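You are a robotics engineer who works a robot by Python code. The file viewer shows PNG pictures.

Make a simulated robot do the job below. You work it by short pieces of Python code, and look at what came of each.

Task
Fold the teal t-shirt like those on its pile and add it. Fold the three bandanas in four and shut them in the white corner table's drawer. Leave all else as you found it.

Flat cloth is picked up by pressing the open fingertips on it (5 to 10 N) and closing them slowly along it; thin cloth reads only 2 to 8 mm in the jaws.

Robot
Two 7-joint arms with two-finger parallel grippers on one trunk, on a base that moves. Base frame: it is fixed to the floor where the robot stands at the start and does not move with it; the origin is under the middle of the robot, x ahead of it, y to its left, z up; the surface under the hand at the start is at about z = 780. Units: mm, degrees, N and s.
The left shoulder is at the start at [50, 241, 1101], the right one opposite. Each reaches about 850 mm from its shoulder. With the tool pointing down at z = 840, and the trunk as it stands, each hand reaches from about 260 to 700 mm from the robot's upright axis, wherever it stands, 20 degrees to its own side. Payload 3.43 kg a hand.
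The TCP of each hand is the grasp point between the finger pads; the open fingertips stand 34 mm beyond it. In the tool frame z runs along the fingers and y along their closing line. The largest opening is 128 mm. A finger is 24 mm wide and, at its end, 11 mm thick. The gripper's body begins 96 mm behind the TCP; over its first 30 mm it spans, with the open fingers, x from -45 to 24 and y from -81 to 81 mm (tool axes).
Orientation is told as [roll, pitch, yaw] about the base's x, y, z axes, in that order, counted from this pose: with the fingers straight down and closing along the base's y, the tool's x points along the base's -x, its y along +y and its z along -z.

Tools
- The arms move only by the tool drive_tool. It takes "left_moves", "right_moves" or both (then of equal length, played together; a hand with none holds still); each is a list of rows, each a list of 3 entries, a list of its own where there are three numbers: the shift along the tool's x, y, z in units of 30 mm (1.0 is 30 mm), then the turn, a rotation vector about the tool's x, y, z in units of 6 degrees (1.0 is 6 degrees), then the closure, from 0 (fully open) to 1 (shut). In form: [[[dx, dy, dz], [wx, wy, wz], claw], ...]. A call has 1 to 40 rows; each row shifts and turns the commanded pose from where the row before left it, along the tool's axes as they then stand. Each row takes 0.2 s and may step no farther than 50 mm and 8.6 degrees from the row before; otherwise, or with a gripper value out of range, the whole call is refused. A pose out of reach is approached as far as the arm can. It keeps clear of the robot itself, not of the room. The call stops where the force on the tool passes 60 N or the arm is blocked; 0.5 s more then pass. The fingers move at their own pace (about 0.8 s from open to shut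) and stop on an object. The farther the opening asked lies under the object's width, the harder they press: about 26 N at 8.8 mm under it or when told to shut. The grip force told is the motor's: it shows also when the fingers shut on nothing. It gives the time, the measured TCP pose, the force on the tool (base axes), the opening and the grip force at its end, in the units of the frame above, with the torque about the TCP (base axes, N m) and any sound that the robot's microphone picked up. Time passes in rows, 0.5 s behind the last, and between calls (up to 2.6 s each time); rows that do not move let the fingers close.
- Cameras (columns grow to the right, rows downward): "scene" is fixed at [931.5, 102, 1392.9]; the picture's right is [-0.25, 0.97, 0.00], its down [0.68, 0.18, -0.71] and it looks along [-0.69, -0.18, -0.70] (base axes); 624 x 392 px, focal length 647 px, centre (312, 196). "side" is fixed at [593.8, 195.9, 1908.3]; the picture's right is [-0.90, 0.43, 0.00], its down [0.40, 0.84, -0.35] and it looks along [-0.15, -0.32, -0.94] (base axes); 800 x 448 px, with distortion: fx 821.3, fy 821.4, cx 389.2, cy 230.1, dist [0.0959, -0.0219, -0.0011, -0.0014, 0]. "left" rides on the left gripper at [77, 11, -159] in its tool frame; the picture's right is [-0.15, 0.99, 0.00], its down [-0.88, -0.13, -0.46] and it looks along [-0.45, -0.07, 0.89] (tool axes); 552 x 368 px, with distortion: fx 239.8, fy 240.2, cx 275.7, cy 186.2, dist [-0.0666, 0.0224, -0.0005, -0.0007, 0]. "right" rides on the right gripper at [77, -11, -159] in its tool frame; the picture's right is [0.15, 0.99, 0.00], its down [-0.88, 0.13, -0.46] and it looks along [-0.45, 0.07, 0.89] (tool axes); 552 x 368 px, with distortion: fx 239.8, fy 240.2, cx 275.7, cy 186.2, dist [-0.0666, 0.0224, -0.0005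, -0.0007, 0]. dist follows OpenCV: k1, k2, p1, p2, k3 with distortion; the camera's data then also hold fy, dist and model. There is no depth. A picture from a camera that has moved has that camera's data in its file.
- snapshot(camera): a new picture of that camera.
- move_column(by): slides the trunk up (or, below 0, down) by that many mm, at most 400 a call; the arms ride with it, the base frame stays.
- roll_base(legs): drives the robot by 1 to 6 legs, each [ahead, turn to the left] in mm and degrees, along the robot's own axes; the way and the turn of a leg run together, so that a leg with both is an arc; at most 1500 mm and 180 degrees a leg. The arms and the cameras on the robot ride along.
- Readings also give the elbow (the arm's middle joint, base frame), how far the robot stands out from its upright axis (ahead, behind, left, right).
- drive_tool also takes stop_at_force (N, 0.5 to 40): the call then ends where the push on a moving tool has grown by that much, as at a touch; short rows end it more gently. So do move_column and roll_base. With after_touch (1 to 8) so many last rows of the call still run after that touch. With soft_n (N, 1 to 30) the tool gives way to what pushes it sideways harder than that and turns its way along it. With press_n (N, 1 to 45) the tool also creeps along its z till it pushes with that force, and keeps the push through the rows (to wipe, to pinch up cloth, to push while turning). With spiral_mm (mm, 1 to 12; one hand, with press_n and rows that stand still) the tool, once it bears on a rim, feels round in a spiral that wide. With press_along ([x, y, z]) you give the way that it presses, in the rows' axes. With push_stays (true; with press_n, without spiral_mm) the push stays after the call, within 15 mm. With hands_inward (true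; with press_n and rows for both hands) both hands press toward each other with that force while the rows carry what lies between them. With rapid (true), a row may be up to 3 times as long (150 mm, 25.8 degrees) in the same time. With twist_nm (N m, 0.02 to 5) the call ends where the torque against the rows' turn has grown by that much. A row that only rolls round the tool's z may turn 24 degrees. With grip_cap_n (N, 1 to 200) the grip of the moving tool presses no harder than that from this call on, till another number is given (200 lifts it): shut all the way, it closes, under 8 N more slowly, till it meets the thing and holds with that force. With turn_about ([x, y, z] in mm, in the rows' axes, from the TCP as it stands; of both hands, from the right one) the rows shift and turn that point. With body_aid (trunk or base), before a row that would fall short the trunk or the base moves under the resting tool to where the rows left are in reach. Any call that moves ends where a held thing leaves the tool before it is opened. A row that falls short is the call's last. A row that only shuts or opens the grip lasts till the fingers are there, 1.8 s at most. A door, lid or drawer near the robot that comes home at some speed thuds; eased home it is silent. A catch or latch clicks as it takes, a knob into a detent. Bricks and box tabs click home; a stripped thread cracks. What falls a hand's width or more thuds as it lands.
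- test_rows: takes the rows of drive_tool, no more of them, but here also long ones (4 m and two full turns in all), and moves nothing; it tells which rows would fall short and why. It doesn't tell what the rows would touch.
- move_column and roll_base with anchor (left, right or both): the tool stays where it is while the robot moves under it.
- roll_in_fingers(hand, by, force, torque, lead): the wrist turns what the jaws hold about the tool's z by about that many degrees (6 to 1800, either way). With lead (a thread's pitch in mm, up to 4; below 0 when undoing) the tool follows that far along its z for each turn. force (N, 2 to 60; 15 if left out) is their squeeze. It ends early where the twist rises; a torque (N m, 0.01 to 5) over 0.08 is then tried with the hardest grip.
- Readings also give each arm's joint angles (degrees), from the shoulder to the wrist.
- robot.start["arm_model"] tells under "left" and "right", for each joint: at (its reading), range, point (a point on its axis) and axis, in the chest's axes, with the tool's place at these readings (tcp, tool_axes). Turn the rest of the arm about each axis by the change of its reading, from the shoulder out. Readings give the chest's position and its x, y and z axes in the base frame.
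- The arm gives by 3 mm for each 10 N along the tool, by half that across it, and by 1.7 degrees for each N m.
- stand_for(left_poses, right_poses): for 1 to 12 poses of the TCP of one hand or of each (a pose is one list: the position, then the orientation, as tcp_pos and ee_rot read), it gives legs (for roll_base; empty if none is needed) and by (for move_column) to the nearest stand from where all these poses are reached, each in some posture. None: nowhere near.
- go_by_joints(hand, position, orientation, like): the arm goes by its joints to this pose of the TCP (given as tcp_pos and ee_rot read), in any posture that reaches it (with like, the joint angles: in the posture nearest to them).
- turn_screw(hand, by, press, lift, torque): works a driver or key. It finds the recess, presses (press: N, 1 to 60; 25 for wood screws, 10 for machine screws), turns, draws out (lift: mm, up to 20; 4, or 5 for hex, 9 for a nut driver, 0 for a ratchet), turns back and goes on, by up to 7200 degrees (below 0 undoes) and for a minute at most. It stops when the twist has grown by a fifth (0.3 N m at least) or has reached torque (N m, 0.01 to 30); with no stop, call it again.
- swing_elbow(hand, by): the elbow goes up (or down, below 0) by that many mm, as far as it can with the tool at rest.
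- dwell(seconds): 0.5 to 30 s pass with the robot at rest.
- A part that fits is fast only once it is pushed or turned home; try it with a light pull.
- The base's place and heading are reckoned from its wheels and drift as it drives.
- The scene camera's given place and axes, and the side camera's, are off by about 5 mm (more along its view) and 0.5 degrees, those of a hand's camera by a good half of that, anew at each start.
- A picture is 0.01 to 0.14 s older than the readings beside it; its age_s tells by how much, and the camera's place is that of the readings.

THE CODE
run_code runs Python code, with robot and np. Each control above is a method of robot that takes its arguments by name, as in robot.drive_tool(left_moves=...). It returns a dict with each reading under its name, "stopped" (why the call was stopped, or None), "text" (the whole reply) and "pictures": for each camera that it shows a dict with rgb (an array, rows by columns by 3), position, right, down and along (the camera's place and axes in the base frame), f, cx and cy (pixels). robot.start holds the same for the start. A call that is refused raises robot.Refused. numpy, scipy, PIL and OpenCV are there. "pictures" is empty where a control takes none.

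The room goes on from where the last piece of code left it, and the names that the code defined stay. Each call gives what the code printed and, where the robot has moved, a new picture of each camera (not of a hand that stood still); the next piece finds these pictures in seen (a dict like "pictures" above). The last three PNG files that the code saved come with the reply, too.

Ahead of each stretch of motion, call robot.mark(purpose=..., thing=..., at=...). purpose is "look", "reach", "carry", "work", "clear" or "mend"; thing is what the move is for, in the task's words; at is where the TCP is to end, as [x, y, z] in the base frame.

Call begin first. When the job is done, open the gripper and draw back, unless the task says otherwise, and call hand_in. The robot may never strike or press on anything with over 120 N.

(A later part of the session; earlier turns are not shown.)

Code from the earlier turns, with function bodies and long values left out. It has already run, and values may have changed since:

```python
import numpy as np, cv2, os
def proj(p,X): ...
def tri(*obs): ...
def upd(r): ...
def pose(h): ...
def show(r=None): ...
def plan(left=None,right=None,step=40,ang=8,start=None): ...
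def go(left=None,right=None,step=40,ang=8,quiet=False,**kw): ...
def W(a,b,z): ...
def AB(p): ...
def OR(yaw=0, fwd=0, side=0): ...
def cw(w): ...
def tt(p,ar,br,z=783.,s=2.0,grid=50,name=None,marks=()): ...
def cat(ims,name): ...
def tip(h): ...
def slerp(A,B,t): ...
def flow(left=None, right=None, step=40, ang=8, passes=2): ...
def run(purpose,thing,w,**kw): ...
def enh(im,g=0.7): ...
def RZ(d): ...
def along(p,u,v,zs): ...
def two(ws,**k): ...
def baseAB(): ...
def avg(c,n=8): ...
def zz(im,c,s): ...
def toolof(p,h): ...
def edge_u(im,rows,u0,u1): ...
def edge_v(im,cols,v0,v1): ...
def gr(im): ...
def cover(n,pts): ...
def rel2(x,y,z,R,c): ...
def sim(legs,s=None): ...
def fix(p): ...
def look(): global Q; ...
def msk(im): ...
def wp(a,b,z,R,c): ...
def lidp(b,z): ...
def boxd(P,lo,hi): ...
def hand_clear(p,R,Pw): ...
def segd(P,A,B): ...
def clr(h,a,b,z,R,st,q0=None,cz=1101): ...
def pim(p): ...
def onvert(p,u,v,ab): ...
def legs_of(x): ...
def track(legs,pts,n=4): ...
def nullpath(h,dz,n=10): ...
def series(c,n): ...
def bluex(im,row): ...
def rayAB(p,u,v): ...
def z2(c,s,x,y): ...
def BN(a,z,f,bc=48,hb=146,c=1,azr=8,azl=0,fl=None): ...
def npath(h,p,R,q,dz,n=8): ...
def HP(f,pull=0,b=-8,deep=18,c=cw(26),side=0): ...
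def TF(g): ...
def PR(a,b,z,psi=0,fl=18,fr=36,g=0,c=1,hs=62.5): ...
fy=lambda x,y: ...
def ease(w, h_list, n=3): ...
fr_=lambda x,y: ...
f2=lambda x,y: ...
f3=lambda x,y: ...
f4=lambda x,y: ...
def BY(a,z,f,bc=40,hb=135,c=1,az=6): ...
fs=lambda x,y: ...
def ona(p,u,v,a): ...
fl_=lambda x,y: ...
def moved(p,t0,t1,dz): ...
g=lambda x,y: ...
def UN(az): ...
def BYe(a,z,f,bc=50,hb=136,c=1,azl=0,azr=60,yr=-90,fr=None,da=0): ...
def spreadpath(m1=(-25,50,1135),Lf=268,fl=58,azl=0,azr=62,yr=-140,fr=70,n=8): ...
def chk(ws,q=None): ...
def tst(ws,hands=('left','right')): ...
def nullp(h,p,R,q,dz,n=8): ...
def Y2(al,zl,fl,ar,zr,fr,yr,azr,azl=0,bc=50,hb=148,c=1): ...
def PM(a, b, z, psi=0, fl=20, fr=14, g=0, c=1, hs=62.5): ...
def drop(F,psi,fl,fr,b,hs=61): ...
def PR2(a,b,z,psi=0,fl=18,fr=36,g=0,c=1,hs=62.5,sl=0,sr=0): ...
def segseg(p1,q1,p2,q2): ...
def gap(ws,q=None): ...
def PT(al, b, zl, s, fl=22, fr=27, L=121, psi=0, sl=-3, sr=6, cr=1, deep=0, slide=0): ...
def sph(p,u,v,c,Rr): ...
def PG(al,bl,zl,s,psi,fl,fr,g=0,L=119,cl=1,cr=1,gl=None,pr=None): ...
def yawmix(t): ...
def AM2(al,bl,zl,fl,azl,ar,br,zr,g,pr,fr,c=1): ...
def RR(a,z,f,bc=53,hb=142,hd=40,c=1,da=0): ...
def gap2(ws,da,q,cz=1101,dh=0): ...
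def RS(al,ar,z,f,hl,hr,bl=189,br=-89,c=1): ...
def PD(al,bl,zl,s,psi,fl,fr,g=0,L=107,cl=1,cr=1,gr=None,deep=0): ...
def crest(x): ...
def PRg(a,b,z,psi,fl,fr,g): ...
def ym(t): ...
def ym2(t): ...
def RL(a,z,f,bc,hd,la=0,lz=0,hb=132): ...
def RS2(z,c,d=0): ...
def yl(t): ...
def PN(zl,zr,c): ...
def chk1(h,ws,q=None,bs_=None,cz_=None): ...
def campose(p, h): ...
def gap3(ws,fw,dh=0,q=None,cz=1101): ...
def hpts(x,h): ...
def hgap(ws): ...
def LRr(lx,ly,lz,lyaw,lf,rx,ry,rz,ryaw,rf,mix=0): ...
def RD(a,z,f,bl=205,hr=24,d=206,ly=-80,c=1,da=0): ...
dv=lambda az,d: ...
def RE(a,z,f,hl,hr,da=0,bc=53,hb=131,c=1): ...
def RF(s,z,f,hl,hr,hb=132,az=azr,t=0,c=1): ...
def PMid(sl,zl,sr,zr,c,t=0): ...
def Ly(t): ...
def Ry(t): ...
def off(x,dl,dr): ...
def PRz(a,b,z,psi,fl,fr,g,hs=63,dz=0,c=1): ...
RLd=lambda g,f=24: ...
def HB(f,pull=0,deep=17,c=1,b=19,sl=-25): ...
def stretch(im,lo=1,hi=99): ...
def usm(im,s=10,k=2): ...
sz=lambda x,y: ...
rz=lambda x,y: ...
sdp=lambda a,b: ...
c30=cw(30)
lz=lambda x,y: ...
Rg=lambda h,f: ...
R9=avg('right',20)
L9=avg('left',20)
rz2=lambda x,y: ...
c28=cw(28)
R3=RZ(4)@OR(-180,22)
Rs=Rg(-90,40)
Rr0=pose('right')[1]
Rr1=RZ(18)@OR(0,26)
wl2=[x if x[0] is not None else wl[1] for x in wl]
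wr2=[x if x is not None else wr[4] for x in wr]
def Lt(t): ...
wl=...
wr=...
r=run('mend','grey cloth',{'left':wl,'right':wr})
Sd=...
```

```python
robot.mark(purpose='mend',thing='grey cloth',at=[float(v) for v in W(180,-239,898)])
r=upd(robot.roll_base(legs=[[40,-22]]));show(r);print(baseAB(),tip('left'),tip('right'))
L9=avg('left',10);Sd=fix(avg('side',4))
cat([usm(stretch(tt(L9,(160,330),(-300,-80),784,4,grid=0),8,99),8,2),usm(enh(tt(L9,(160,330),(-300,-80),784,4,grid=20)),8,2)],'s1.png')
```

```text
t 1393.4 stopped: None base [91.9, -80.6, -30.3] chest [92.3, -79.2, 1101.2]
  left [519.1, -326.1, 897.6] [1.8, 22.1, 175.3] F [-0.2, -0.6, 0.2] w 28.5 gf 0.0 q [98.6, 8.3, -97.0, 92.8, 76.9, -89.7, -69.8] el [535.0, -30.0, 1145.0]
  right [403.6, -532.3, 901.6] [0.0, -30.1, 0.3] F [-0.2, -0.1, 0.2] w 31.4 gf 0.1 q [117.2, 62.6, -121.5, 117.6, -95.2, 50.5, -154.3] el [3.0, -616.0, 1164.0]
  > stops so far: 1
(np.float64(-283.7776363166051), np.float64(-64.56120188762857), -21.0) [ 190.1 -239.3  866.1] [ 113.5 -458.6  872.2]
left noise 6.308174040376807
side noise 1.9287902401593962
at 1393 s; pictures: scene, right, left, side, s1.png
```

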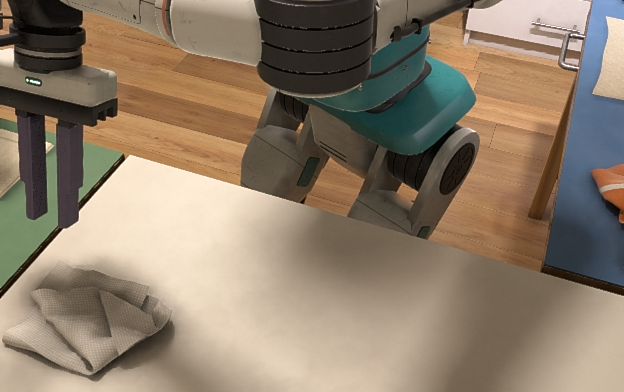

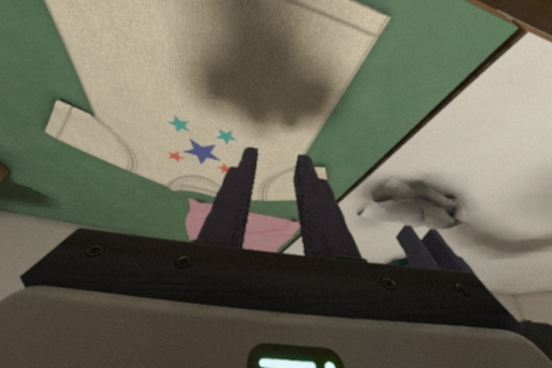

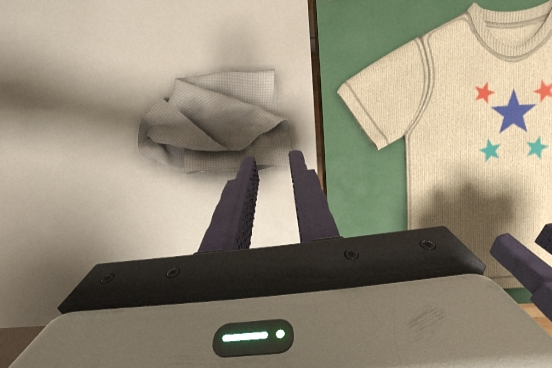

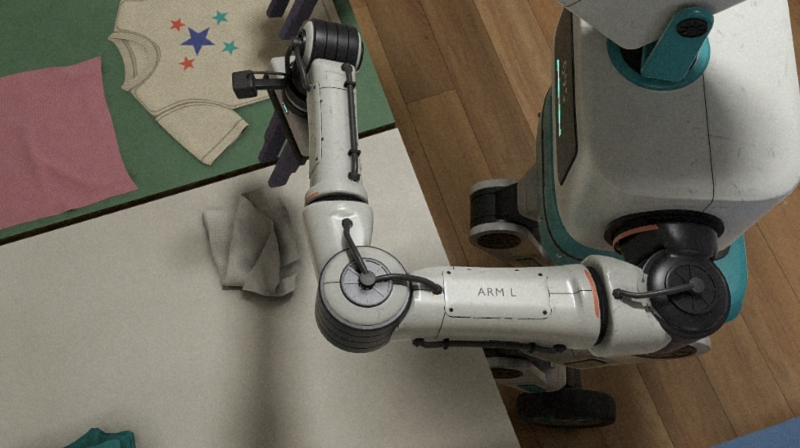

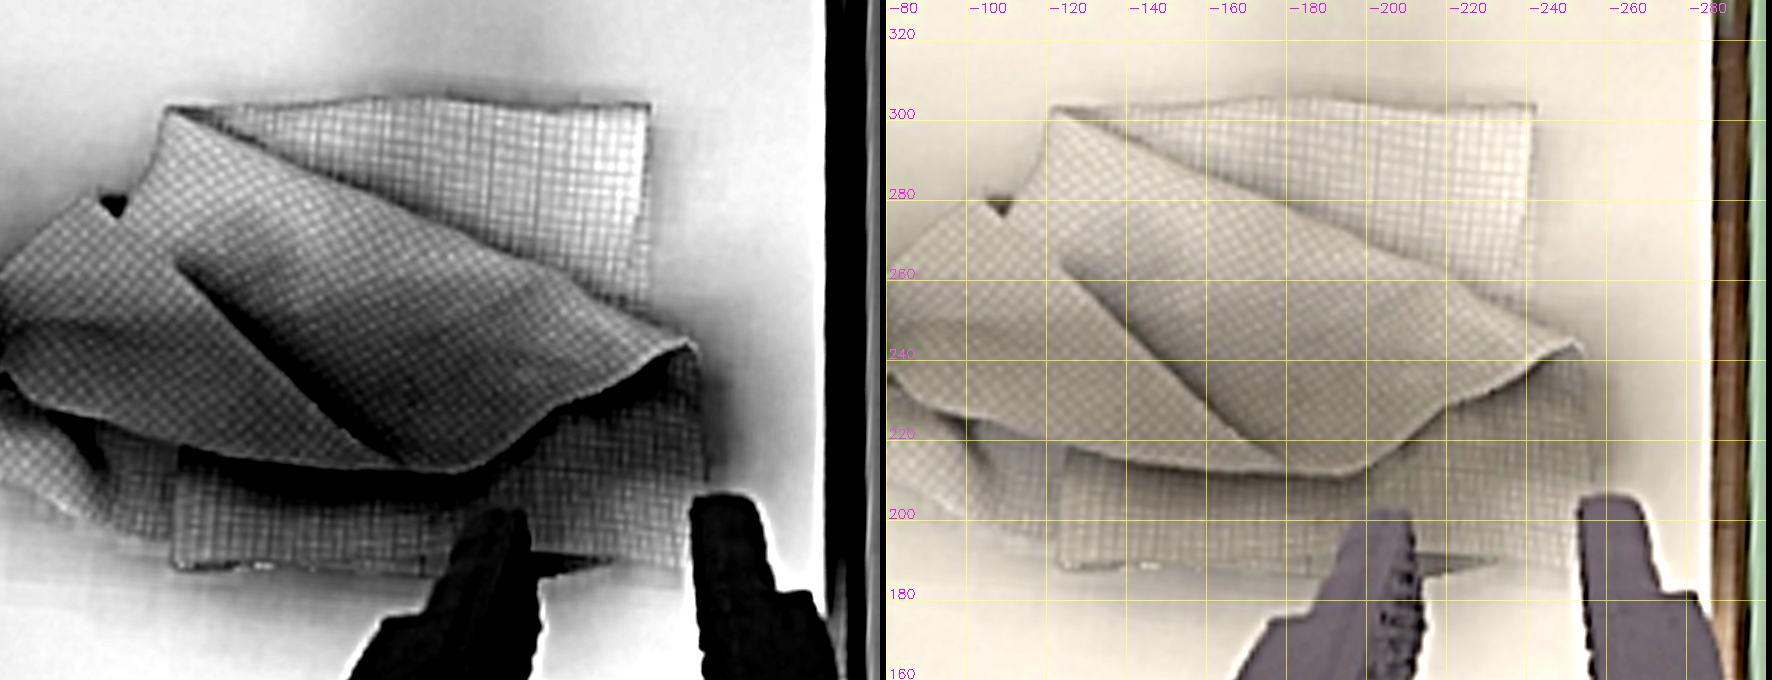

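```python
R3=RZ(12)@OR(-180,17);c26=cw(26)
ws=[wp(203,-241,825,R3,c26),wp(212,-240.5,792,R3,c26)]
hgap([(x,(*pose('right'),0)) for x in ws])
r=run('mend','grey cloth',flow(left=ws,step=25,passes=1),quiet=True)
if r and not r['stopped']:
    r=go(left=[(None,None,None,5),(None,None,1,9),(None,None,1,3)],press_n=6);print(tip('left'))
    L9=avg('left',6);Sc=fix(avg('scene',3))
    cat([usm(enh(zz(L9['rgb'],(130,30,360,230),3.8)),8,2),usm(zz(Sc['rgb'],(0,215,200,390),4.4),6,1.6)],'s2.png')
```

```text
hand gap [66, 86]
tips [ 213.1 -240.5  793.1] [ 113.5 -458.7  872.3]
t 1400.8 stopped: None base [92.1, -80.7, -30.3] chest [92.2, -78.9, 1101.2]
  left [547.1, -333.4, 818.1] [0.1, 17.1, -177.3] F [-0.9, -0.1, 6.8] w 1.6 gf 25.7 q [89.4, 5.6, -99.9, 79.4, 74.8, -85.3, -71.1] el [531.0, -45.0, 1094.0]
  right [403.3, -532.2, 901.9] [0.0, -30.1, 0.3] F [0.1, 0.5, -0.1] w 31.4 gf 0.1 q [117.2, 62.6, -121.5, 117.6, -95.1, 50.5, -154.3] el [2.0, -616.0, 1164.0]
  > left joints allow a turn about the tool's z of: [100.0, -270.0]
  > stops so far: 1
[ 215.9 -239.9  785.6]
left noise 6.545760157306959
scene noise 0.4722389023949033
at 1401 s; pictures: scene, left, side, s2.png
```

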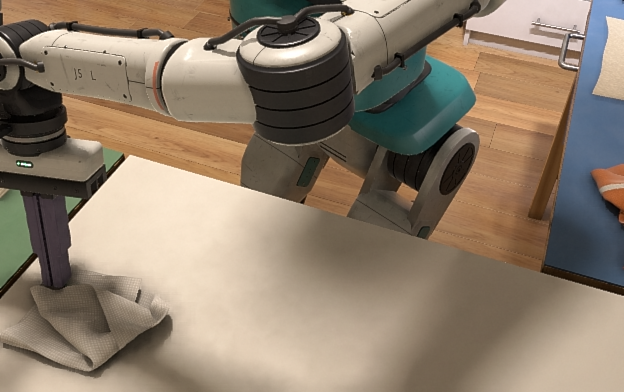

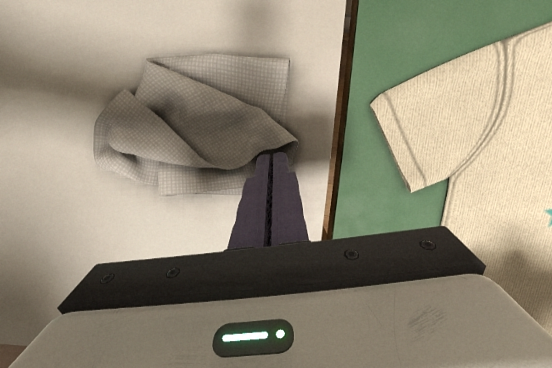

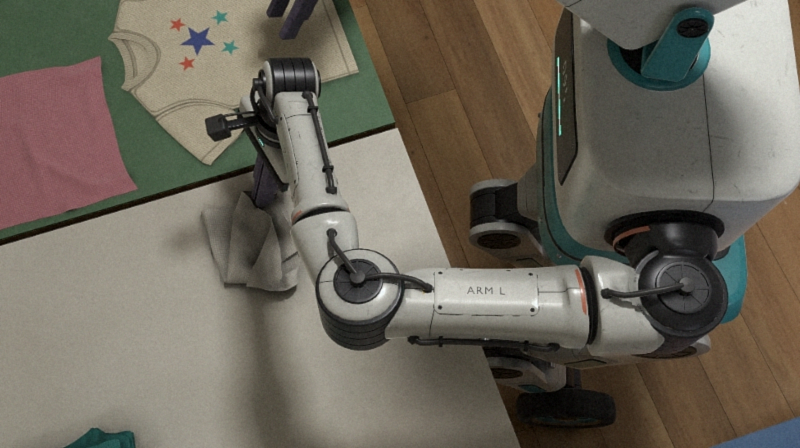

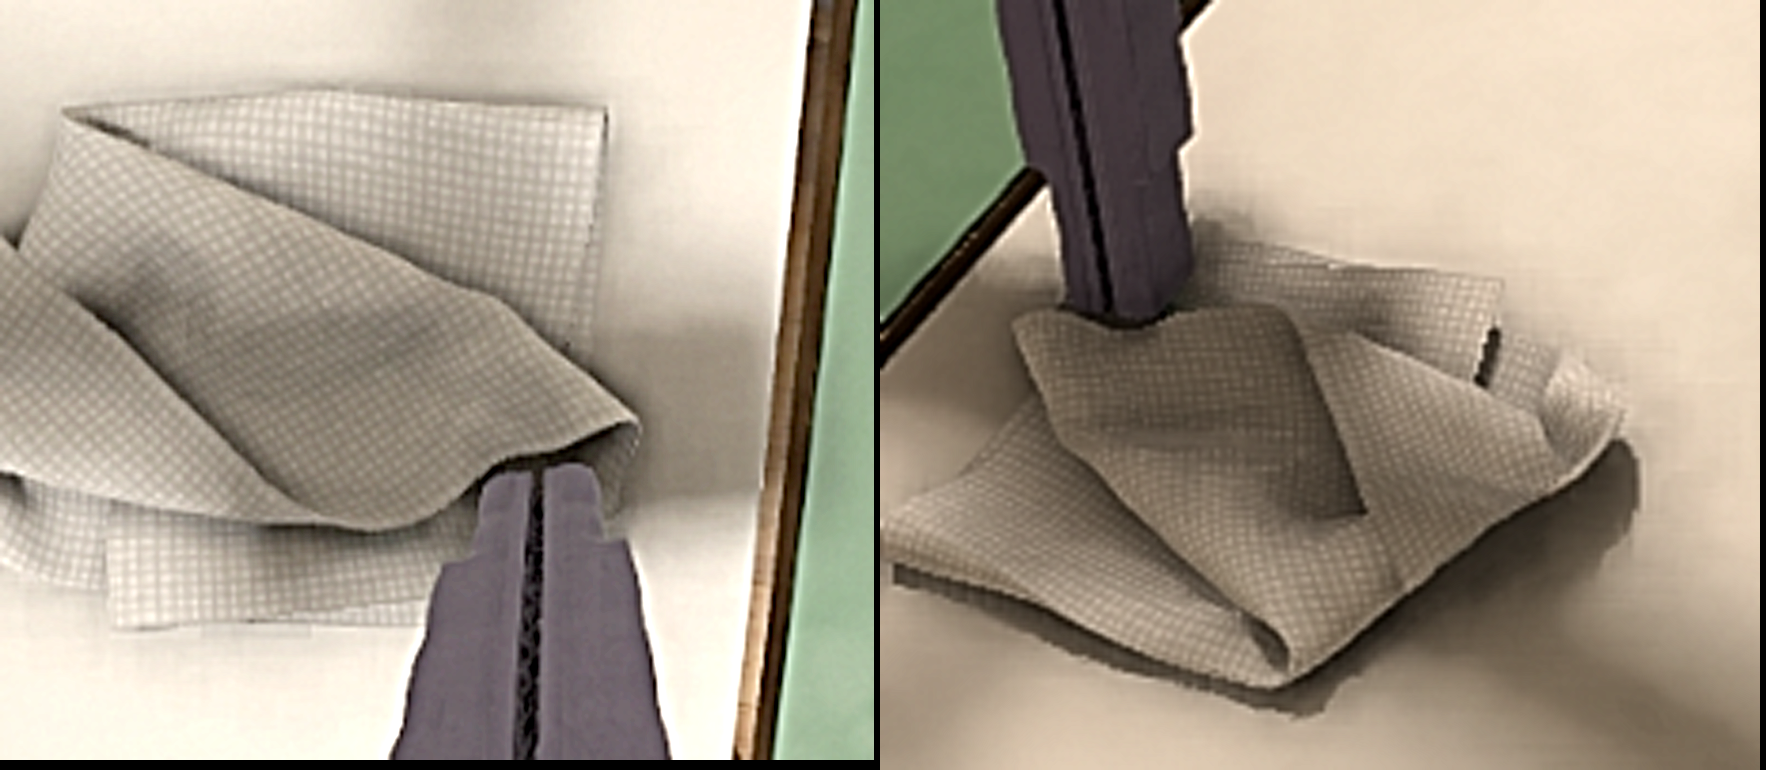

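```python
def L3(t): return slerp(R3,RZ(-21)@OR(-75,24,-14),t)
Rr0=pose('right')[1];Rr2=RZ(26)@OR(0,22)
wl=[wp(213,-234,815,L3(0.05),1),wp(210,-200,862,L3(0.3),1),wp(210,-135,892,L3(0.65),1),wp(210,-62,884,L3(1),1)]
wr=[wp(115,-455,872,slerp(Rr0,Rr2,0.02),c30),wp(124,-428,870,slerp(Rr0,Rr2,0.2),c30),wp(148,-360,860,slerp(Rr0,Rr2,0.6),c30),wp(180,-268,838,Rr2,c30)]
ws=list(zip(wl,wr));chk(ws);gap(ws);w=two(ws,step=22,passes=1);hgap(list(zip(w['left'],w['right'])));print(tst(ws))
```

```text
l [ 213. -234.  815.] e0 [ 92   8 -97  82  77 -87 -68] | r [ 115. -455.  872.] e0 [ 117   62 -121  118  -95   51 -154] |
 l [ 210. -200.  862.] e0 [ 94  20 -91  95  80 -88 -49] | r [ 124. -428.  870.] e0 [ 116   57 -121  117  -94   51 -153] |
 l [ 210. -135.  892.] e0 [ 93  40 -85 113  80 -84 -25] | r [ 148. -360.  860.] e0 [ 113   44 -118  112  -91   51 -152] |
 l [210. -62. 884.] e0 [ 88  62 -83 128  75 -73  -3] | r [ 180. -268.  838.] e0 [ 108   26 -115  103  -88   51 -151] |
[ 213. -234.  815.] forearm gap 282 wrist gap 282
[ 210. -200.  862.] forearm gap 311 wrist gap 311
[ 210. -135.  892.] forearm gap 342 wrist gap 342
[210. -62. 884.] forearm gap 349 wrist gap 349
hand gap [86, 83, 92, 107, 120, 132, 139, 146, 151, 151, 150, 147, 145, 142]
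every row is in reach
at 1401 s; pictures: scene, side
```

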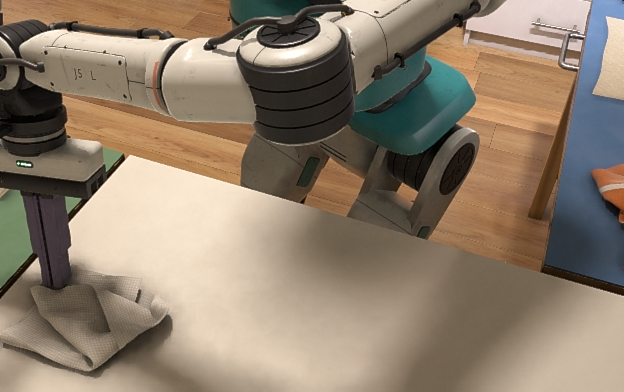

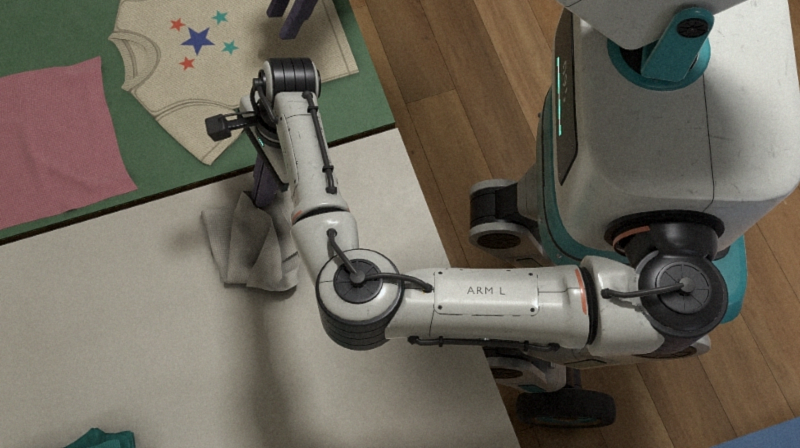

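```python
r=run('mend','grey cloth',w)
L9=avg('left',6);R9=avg('right',14);Sc=fix(avg('scene',3));Sd=fix(avg('side',8))
cat([usm(enh(zz(L9['rgb'],(100,20,400,250),3)),8,2),usm(stretch(zz(R9['rgb'],(200,80,400,250),4.4),14,99),8,2.2)],'s3.png')
cat([usm(zz(Sc['rgb'],(0,195,240,390),4),6,1.6),usm(enh(zz(Sd['rgb'],(180,160,360,340),4.3)),6,2)],'s4.png')
```

```text
t 1404.1 stopped: None base [92.0, -80.6, -30.3] chest [92.5, -79.3, 1101.2]
  left [571.1, -143.5, 911.8] [19.4, -19.7, -105.4] F [0.7, -2.5, -0.4] w 1.6 gf 26.1 q [86.6, 62.1, -81.9, 128.7, 74.9, -73.4, -3.2] el [532.0, 249.0, 1094.0]
  right [505.1, -358.7, 868.7] [0.0, -22.1, 16.7] F [-1.0, 0.7, 0.1] w 31.4 gf 0.0 q [107.5, 26.0, -114.0, 102.4, -88.6, 51.4, -150.7] el [190.0, -555.0, 1179.0]
  > left joints allow a turn about the tool's z of: [170.0, -180.0]
  > right joints allow a turn about the tool's z of: [340.0, -20.0]
  > stops so far: 1
tips [209.2 -62.6 881.6] [ 180.3 -268.1  837.2]
left noise 5.8126228910091235
right noise 4.6856952407347405
scene noise 0.4727639162871848
side noise 2.181716516304701
at 1404 s; pictures: scene, right, left, side, s3.png, s4.png
```

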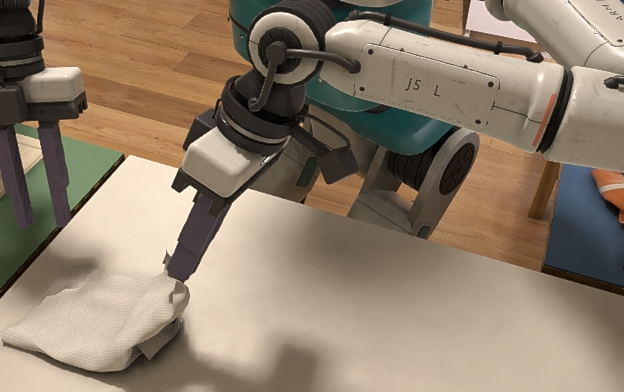

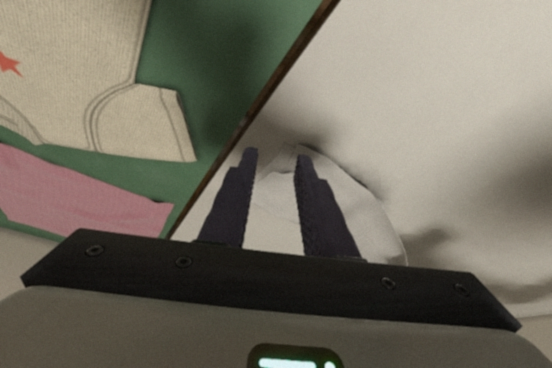

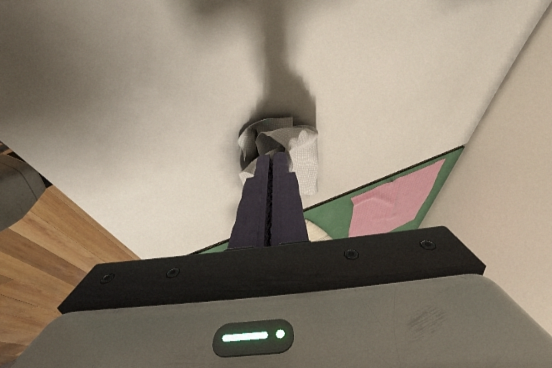

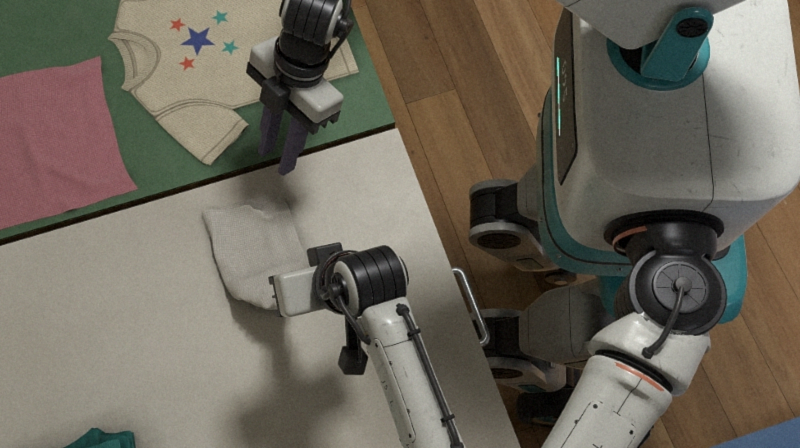

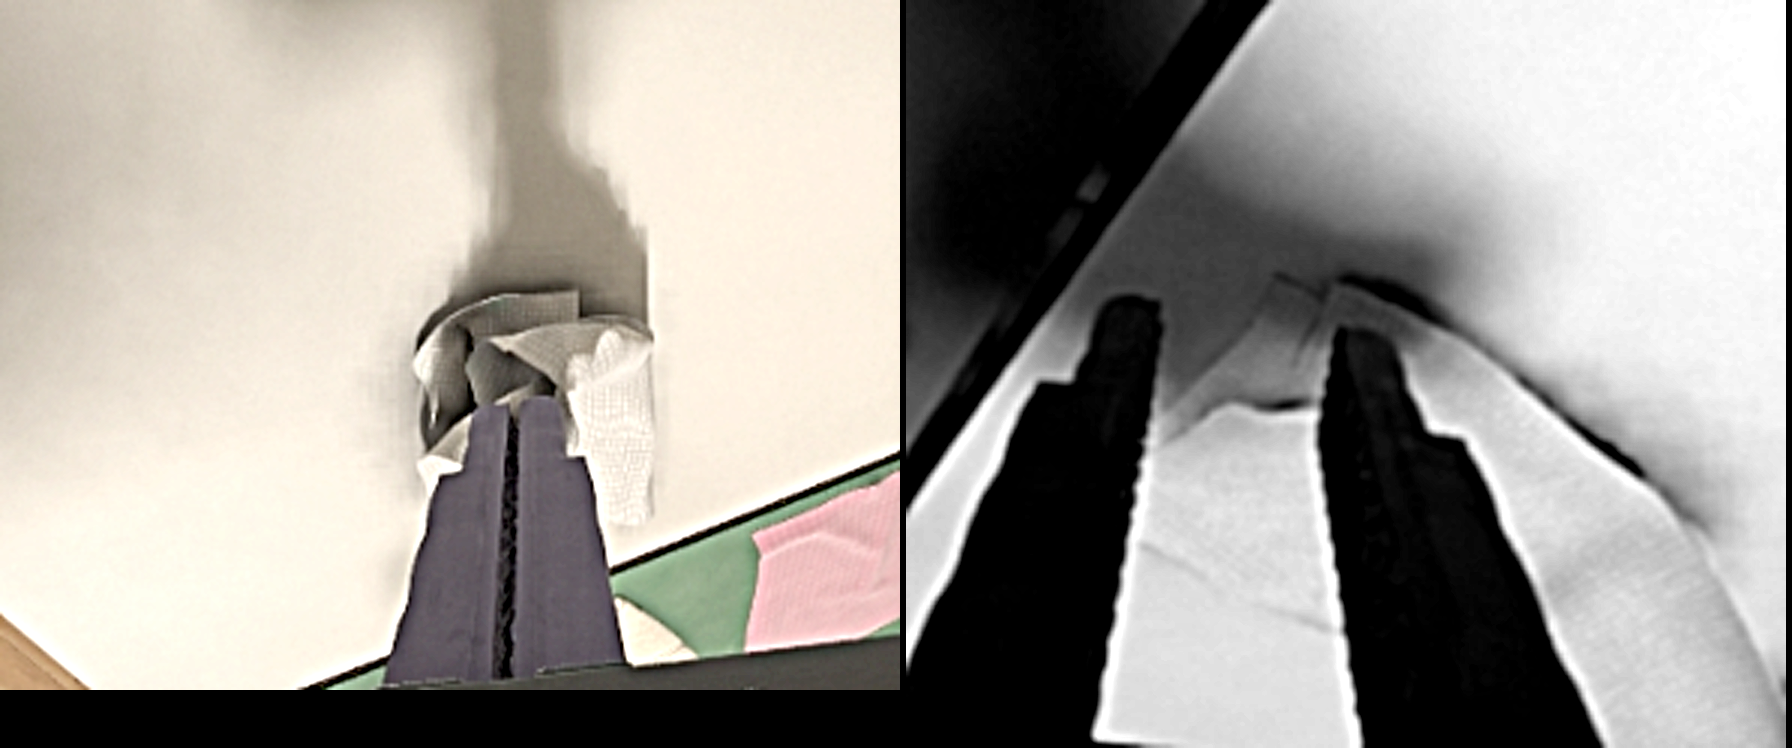

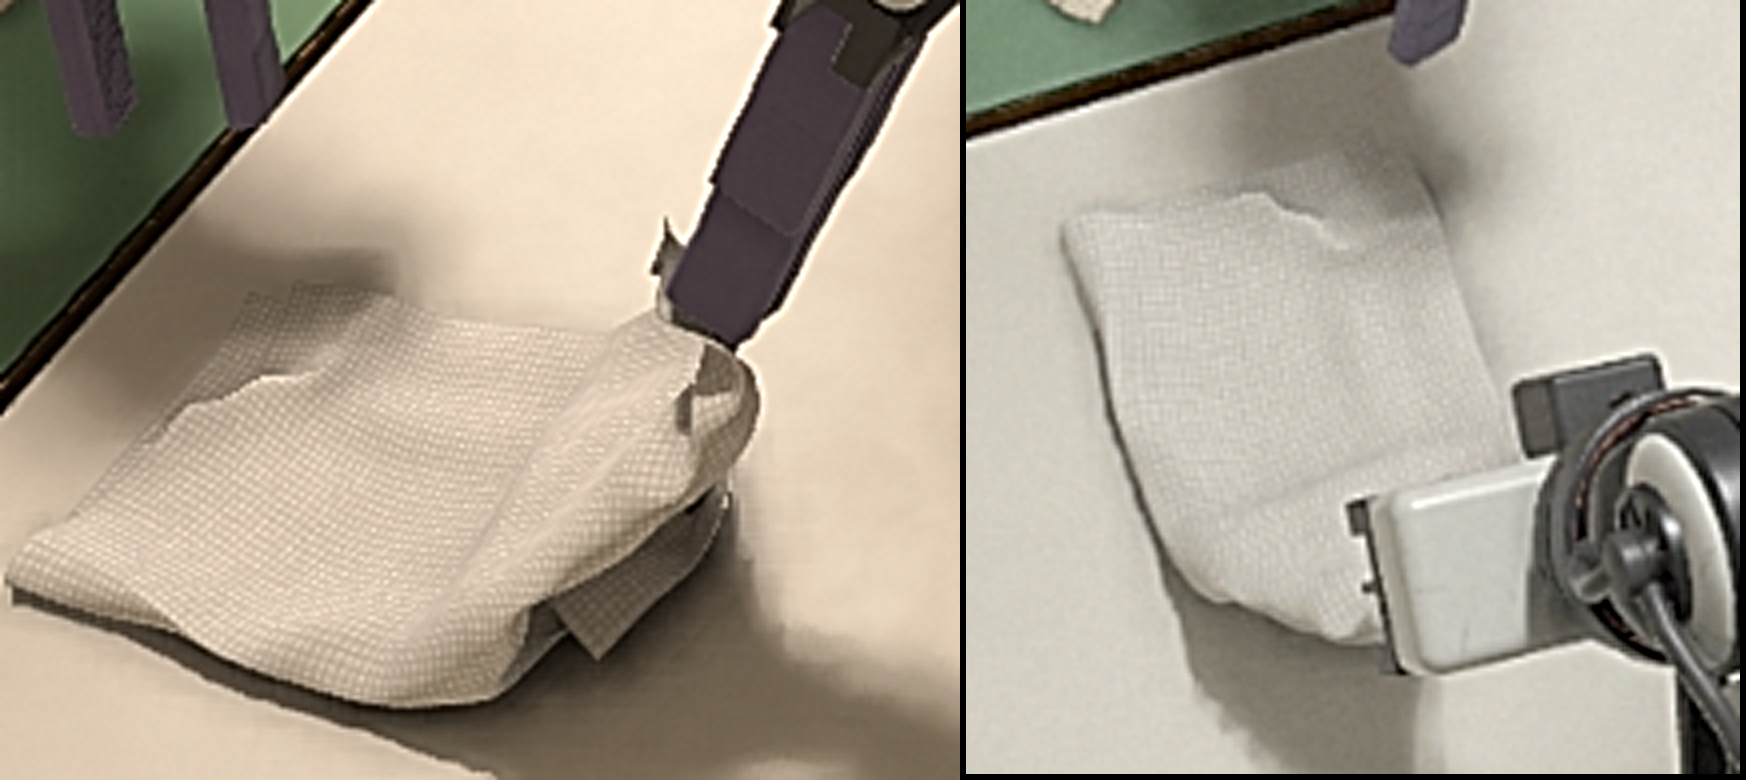

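```python
rz3=lambda x,y:z2((200,80),4.4,x-906,y);sz3=lambda x,y:z2((0,195),4,x,y)
for k,(a_,b_) in {'c2':((1338,280),(297,283)),'c1':((1277,273),(250,294)),'pleat':((1228,404),(185,405))}.items():
    X,e=tri((R9,*rz3(*a_)),(Sc,*sz3(*b_)));print(k,AB(X).round(),np.round(e,1),along(R9,*rz3(*a_),[782,787,792]))
R9=avg('right',30);Sc=fix(avg('scene',8))
cat([usm(stretch(tt(R9,(160,290),(-270,-140),785,5,grid=0),14,99),8,2.4),usm(tt(Sc,(160,290),(-270,-140),785,5,grid=20),8,2)],'s1.png')
```

```text
c2 [ 184. -235.  778.] [4.3 4.3] [[185.0, -240.0, 782.0], [182.0, -243.0, 787.0], [178.0, -245.0, 792.0]]
c1 [ 192. -248.  776.] [4.8 4.8] [[192.0, -253.0, 782.0], [189.0, -256.0, 787.0], [185.0, -258.0, 792.0]]
pleat [ 235. -235.  781.] [3.6 3.6] [[237.0, -238.0, 782.0], [233.0, -241.0, 787.0], [228.0, -243.0, 792.0]]
right noise 4.902517990912082
scene noise 0.6149055753229565
at 1404 s; pictures: s1.png
```

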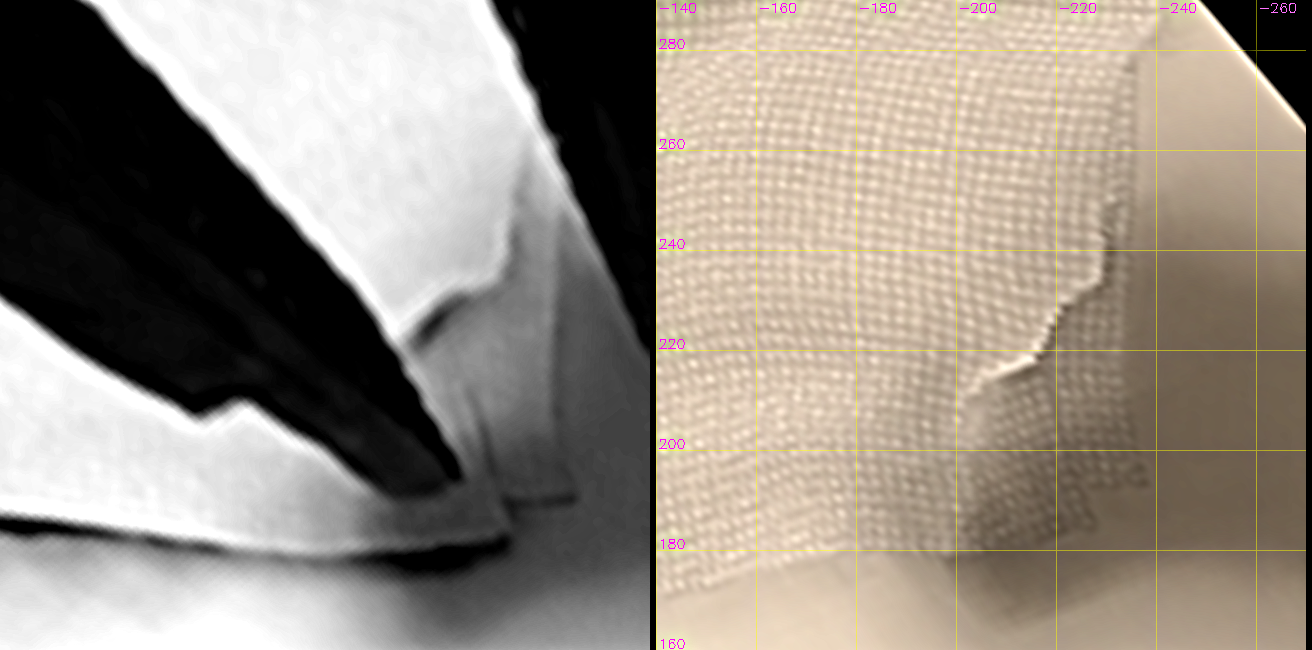

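```python
R2=RZ(14)@OR(0,17);c25=cw(25)
ws=[wp(195,-228,815,slerp(pose('right')[1],R2,0.7),c25),wp(202,-210,793,R2,c25)]
hgap([((*pose('left'),0),x) for x in ws])
r=run('mend','grey cloth',flow(right=ws,step=22,passes=1),quiet=True)
if r and not r['stopped']:
    r=go(right=[(None,None,None,5),(None,None,1,9),(None,None,1,3)],press_n=6);print(tip('right'))
    R9=avg('right',10);Sc=fix(avg('scene',3))
    cat([usm(stretch(zz(R9['rgb'],(190,80,390,250),4.4),14,99),8,2.2),usm(zz(Sc['rgb'],(0,195,240,390),4),6,1.6)],'s2.png')
```

```text
hand gap [98, 71]
tips [209.4 -62.7 881.6] [ 202.4 -209.9  793. ]
t 1416.7 stopped: None base [92.0, -80.7, -30.3] chest [92.1, -79.0, 1100.8]
  left [571.0, -143.4, 912.0] [19.4, -19.6, -105.5] F [0.1, -0.4, -0.1] w 1.6 gf 25.7 q [86.7, 62.0, -81.9, 128.6, 75.0, -73.6, -3.3] el [533.0, 248.0, 1094.0]
  right [542.0, -301.4, 817.5] [-0.1, -16.9, 4.8] F [-1.8, -0.5, 6.0] w 1.9 gf 0.0 q [102.3, 7.8, -116.1, 88.7, -89.4, 54.2, -133.6] el [263.0, -488.0, 1158.0]
  > right joints allow a turn about the tool's z of: [300.0, -30.0]
  > stops so far: 1
[ 205.5 -208.8  785. ]
right noise 5.4207355528614665
scene noise 0.4722208939588171
at 1417 s; pictures: scene, right, side, s2.png
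```

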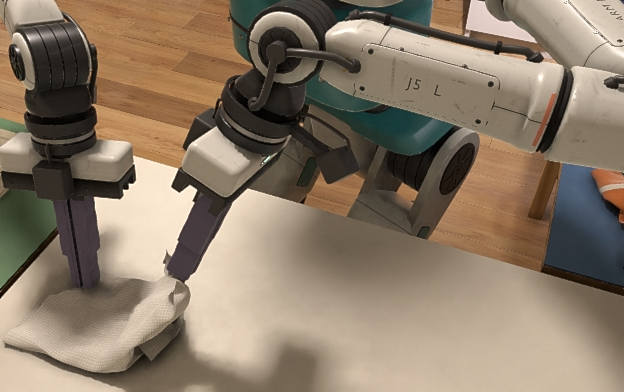

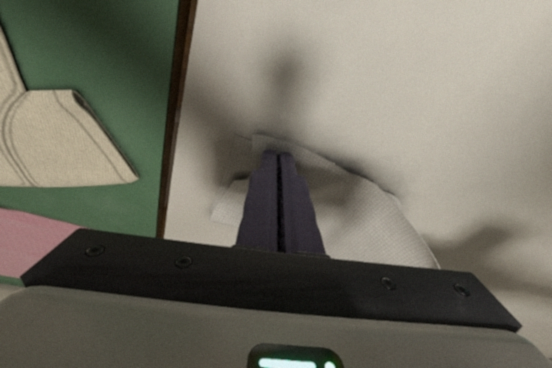

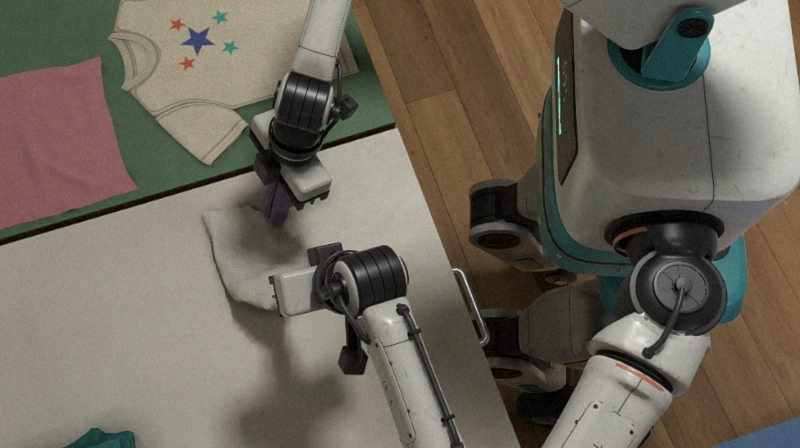

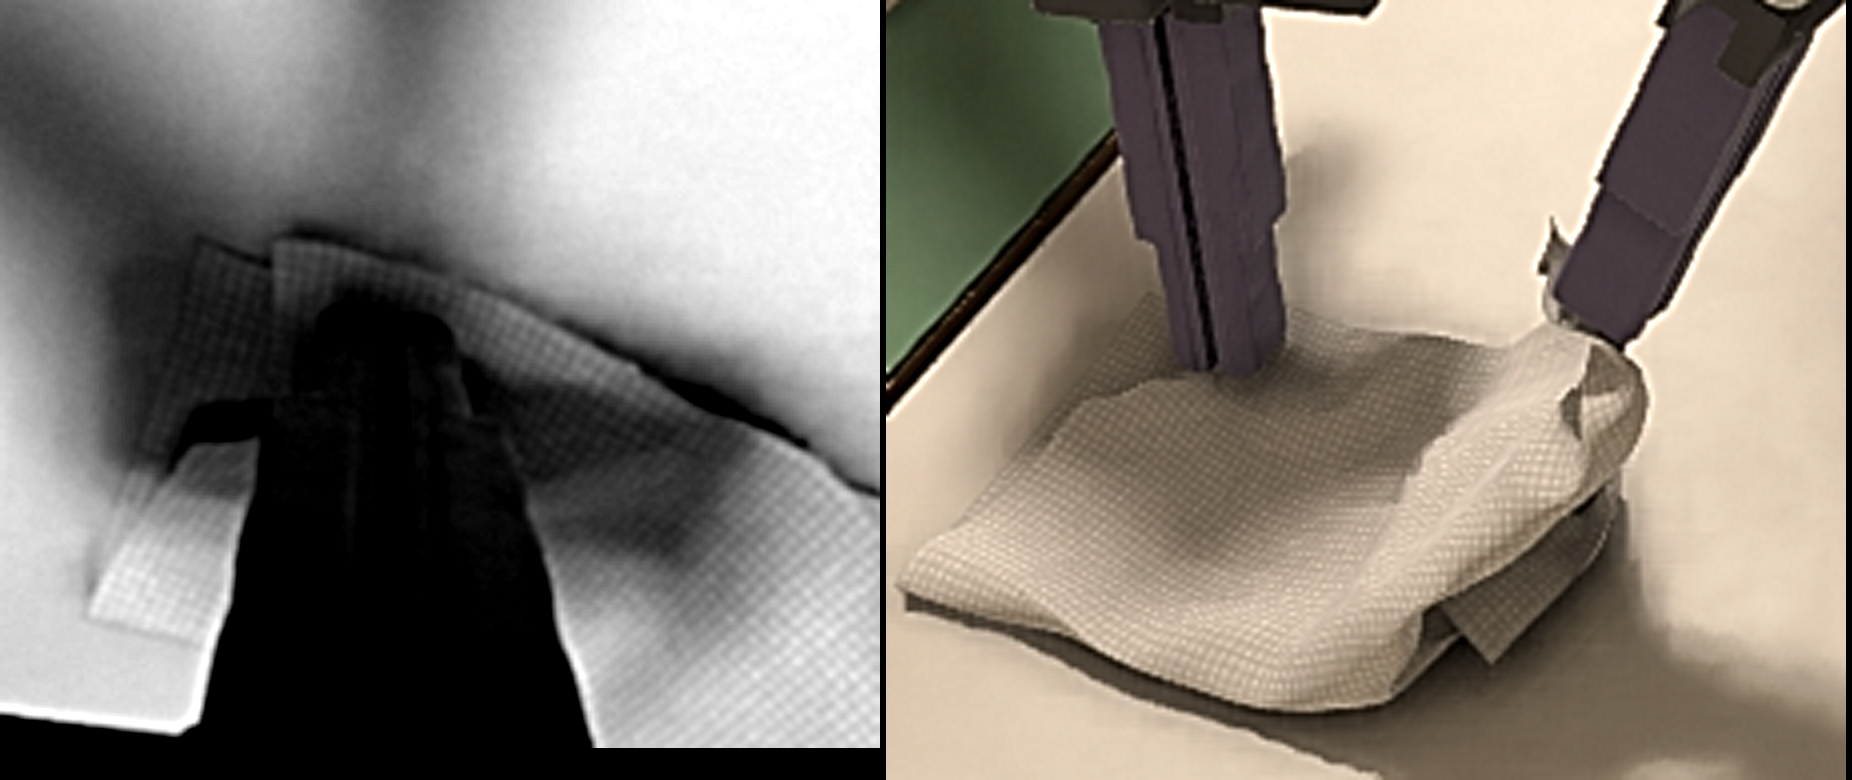

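```python
P_,R_=pose('right')
r=run('mend','grey cloth',{'right':[(P_+[0,0,8],R_,1,2),(P_+[-3,-1,22],R_,1,2)]})
R9=avg('right',14);Sc=fix(avg('scene',3))
cat([usm(enh(zz(R9['rgb'],(200,90,360,220),5.5),0.6),8,3),usm(zz(Sc['rgb'],(0,215,200,390),4.2),6,1.6)],'s3.png')
```

```text
t 1417.9 stopped: None base [92.0, -80.6, -30.3] chest [92.5, -79.1, 1100.8]
  left [571.3, -143.5, 911.9] [19.4, -19.7, -105.4] F [0.5, -0.5, -0.1] w 1.6 gf 25.9 q [86.7, 62.0, -81.9, 128.6, 75.0, -73.6, -3.3] el [533.0, 248.0, 1094.0]
  right [539.0, -303.1, 836.6] [-0.1, -16.8, 4.8] F [-0.3, 1.1, -2.0] w 0.0 gf 20.3 q [104.2, 9.0, -114.7, 90.1, -87.8, 56.0, -134.2] el [258.0, -492.0, 1169.0]
  > right joints allow a turn about the tool's z of: [310.0, -30.0]
  > stops so far: 1
tips [209.4 -62.6 881.7] [ 202.8 -211.   804.1]
right noise 5.576668637963975
scene noise 0.47275983190473175
at 1418 s; pictures: scene, right, side, s3.png
```

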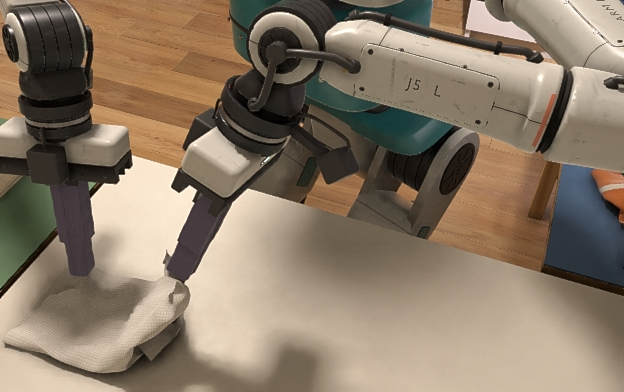

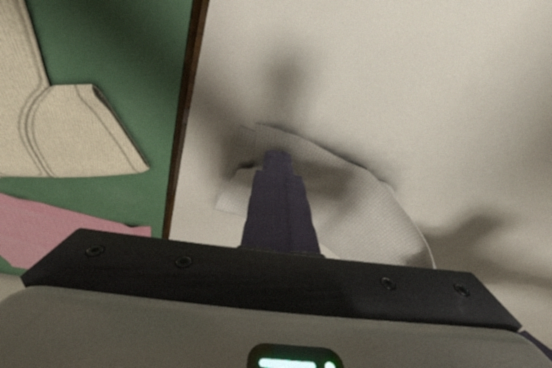

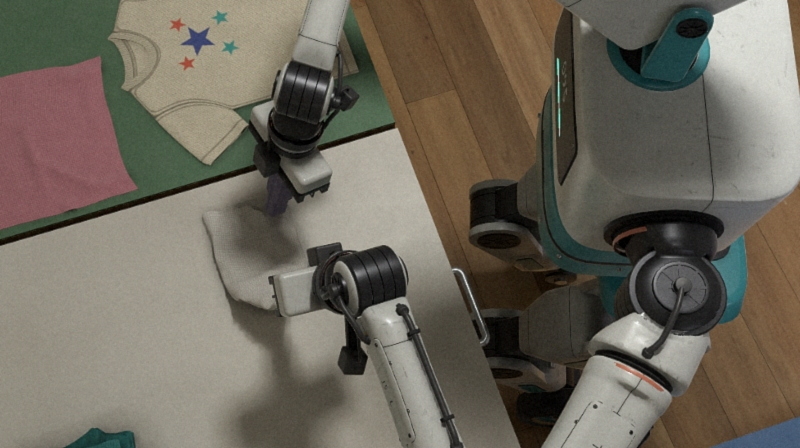

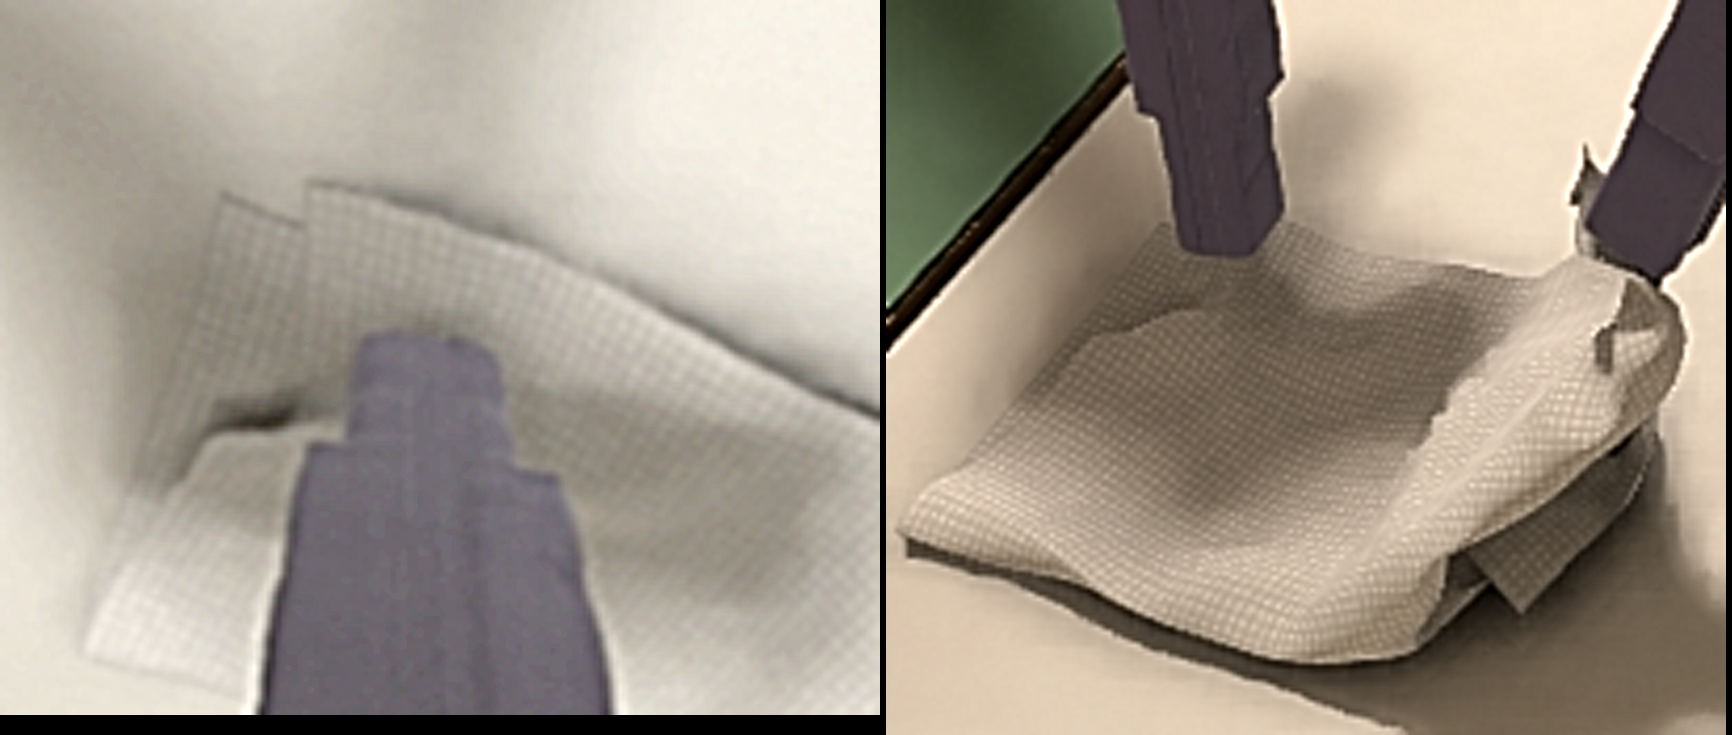

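```python
print(along(R9,*z2((200,90),5.5,308,182),[783,786]),along(R9,*z2((200,90),5.5,300,260),[783,786]),along(R9,*z2((200,90),5.5,225,192),[782]),along(R9,*z2((200,90),5.5,560,262),[784,790]))
c36=cw(37);R2=RZ(10)@OR(0,14)
w={'right':[wp(201,-207,802,R2,c36)+(3,),wp(201,-206,790,R2,c36)+(2,)]}
r=run('mend','grey cloth',w,quiet=True)
if r and not r['stopped']:
    r=go(right=[(None,None,None,5),(None,None,1,11),(None,None,1,3)],press_n=7.5);print(tip('right'))
    R9=avg('right',10);Sc=fix(avg('scene',3))
    cat([usm(enh(zz(R9['rgb'],(200,90,360,220),5.5),0.6),8,3),usm(zz(Sc['rgb'],(0,215,200,390),4.2),6,1.6)],'s4.png')
```

```text
[[183.0, -238.0, 783.0], [181.0, -239.0, 786.0]] [[197.0, -235.0, 783.0], [195.0, -235.0, 786.0]] [[190.0, -250.0, 782.0]] [[180.0, -197.0, 784.0], [176.0, -199.0, 790.0]]
tips [209.4 -62.6 881.6] [ 201.  -205.2  790.4]
t 1425.6 stopped: None base [92.1, -80.7, -30.3] chest [92.1, -79.0, 1100.8]
  left [570.9, -143.4, 912.0] [19.4, -19.7, -105.5] F [-0.2, -1.2, -0.5] w 1.6 gf 25.4 q [86.7, 62.0, -81.9, 128.6, 75.0, -73.6, -3.3] el [533.0, 248.0, 1094.0]
  right [542.8, -297.0, 817.2] [-0.2, -14.1, 0.7] F [-1.0, -1.1, 7.2] w 1.9 gf 25.9 q [101.7, 5.4, -115.2, 85.3, -86.8, 57.8, -131.4] el [271.0, -477.0, 1156.0]
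  > right joints allow a turn about the tool's z of: [320.0, -40.0]
  > stops so far: 1
[ 204.2 -205.4  784.2]
right noise 3.467095558329251
scene noise 0.4728999518087295
at 1426 s; pictures: scene, right, side, s4.png
```

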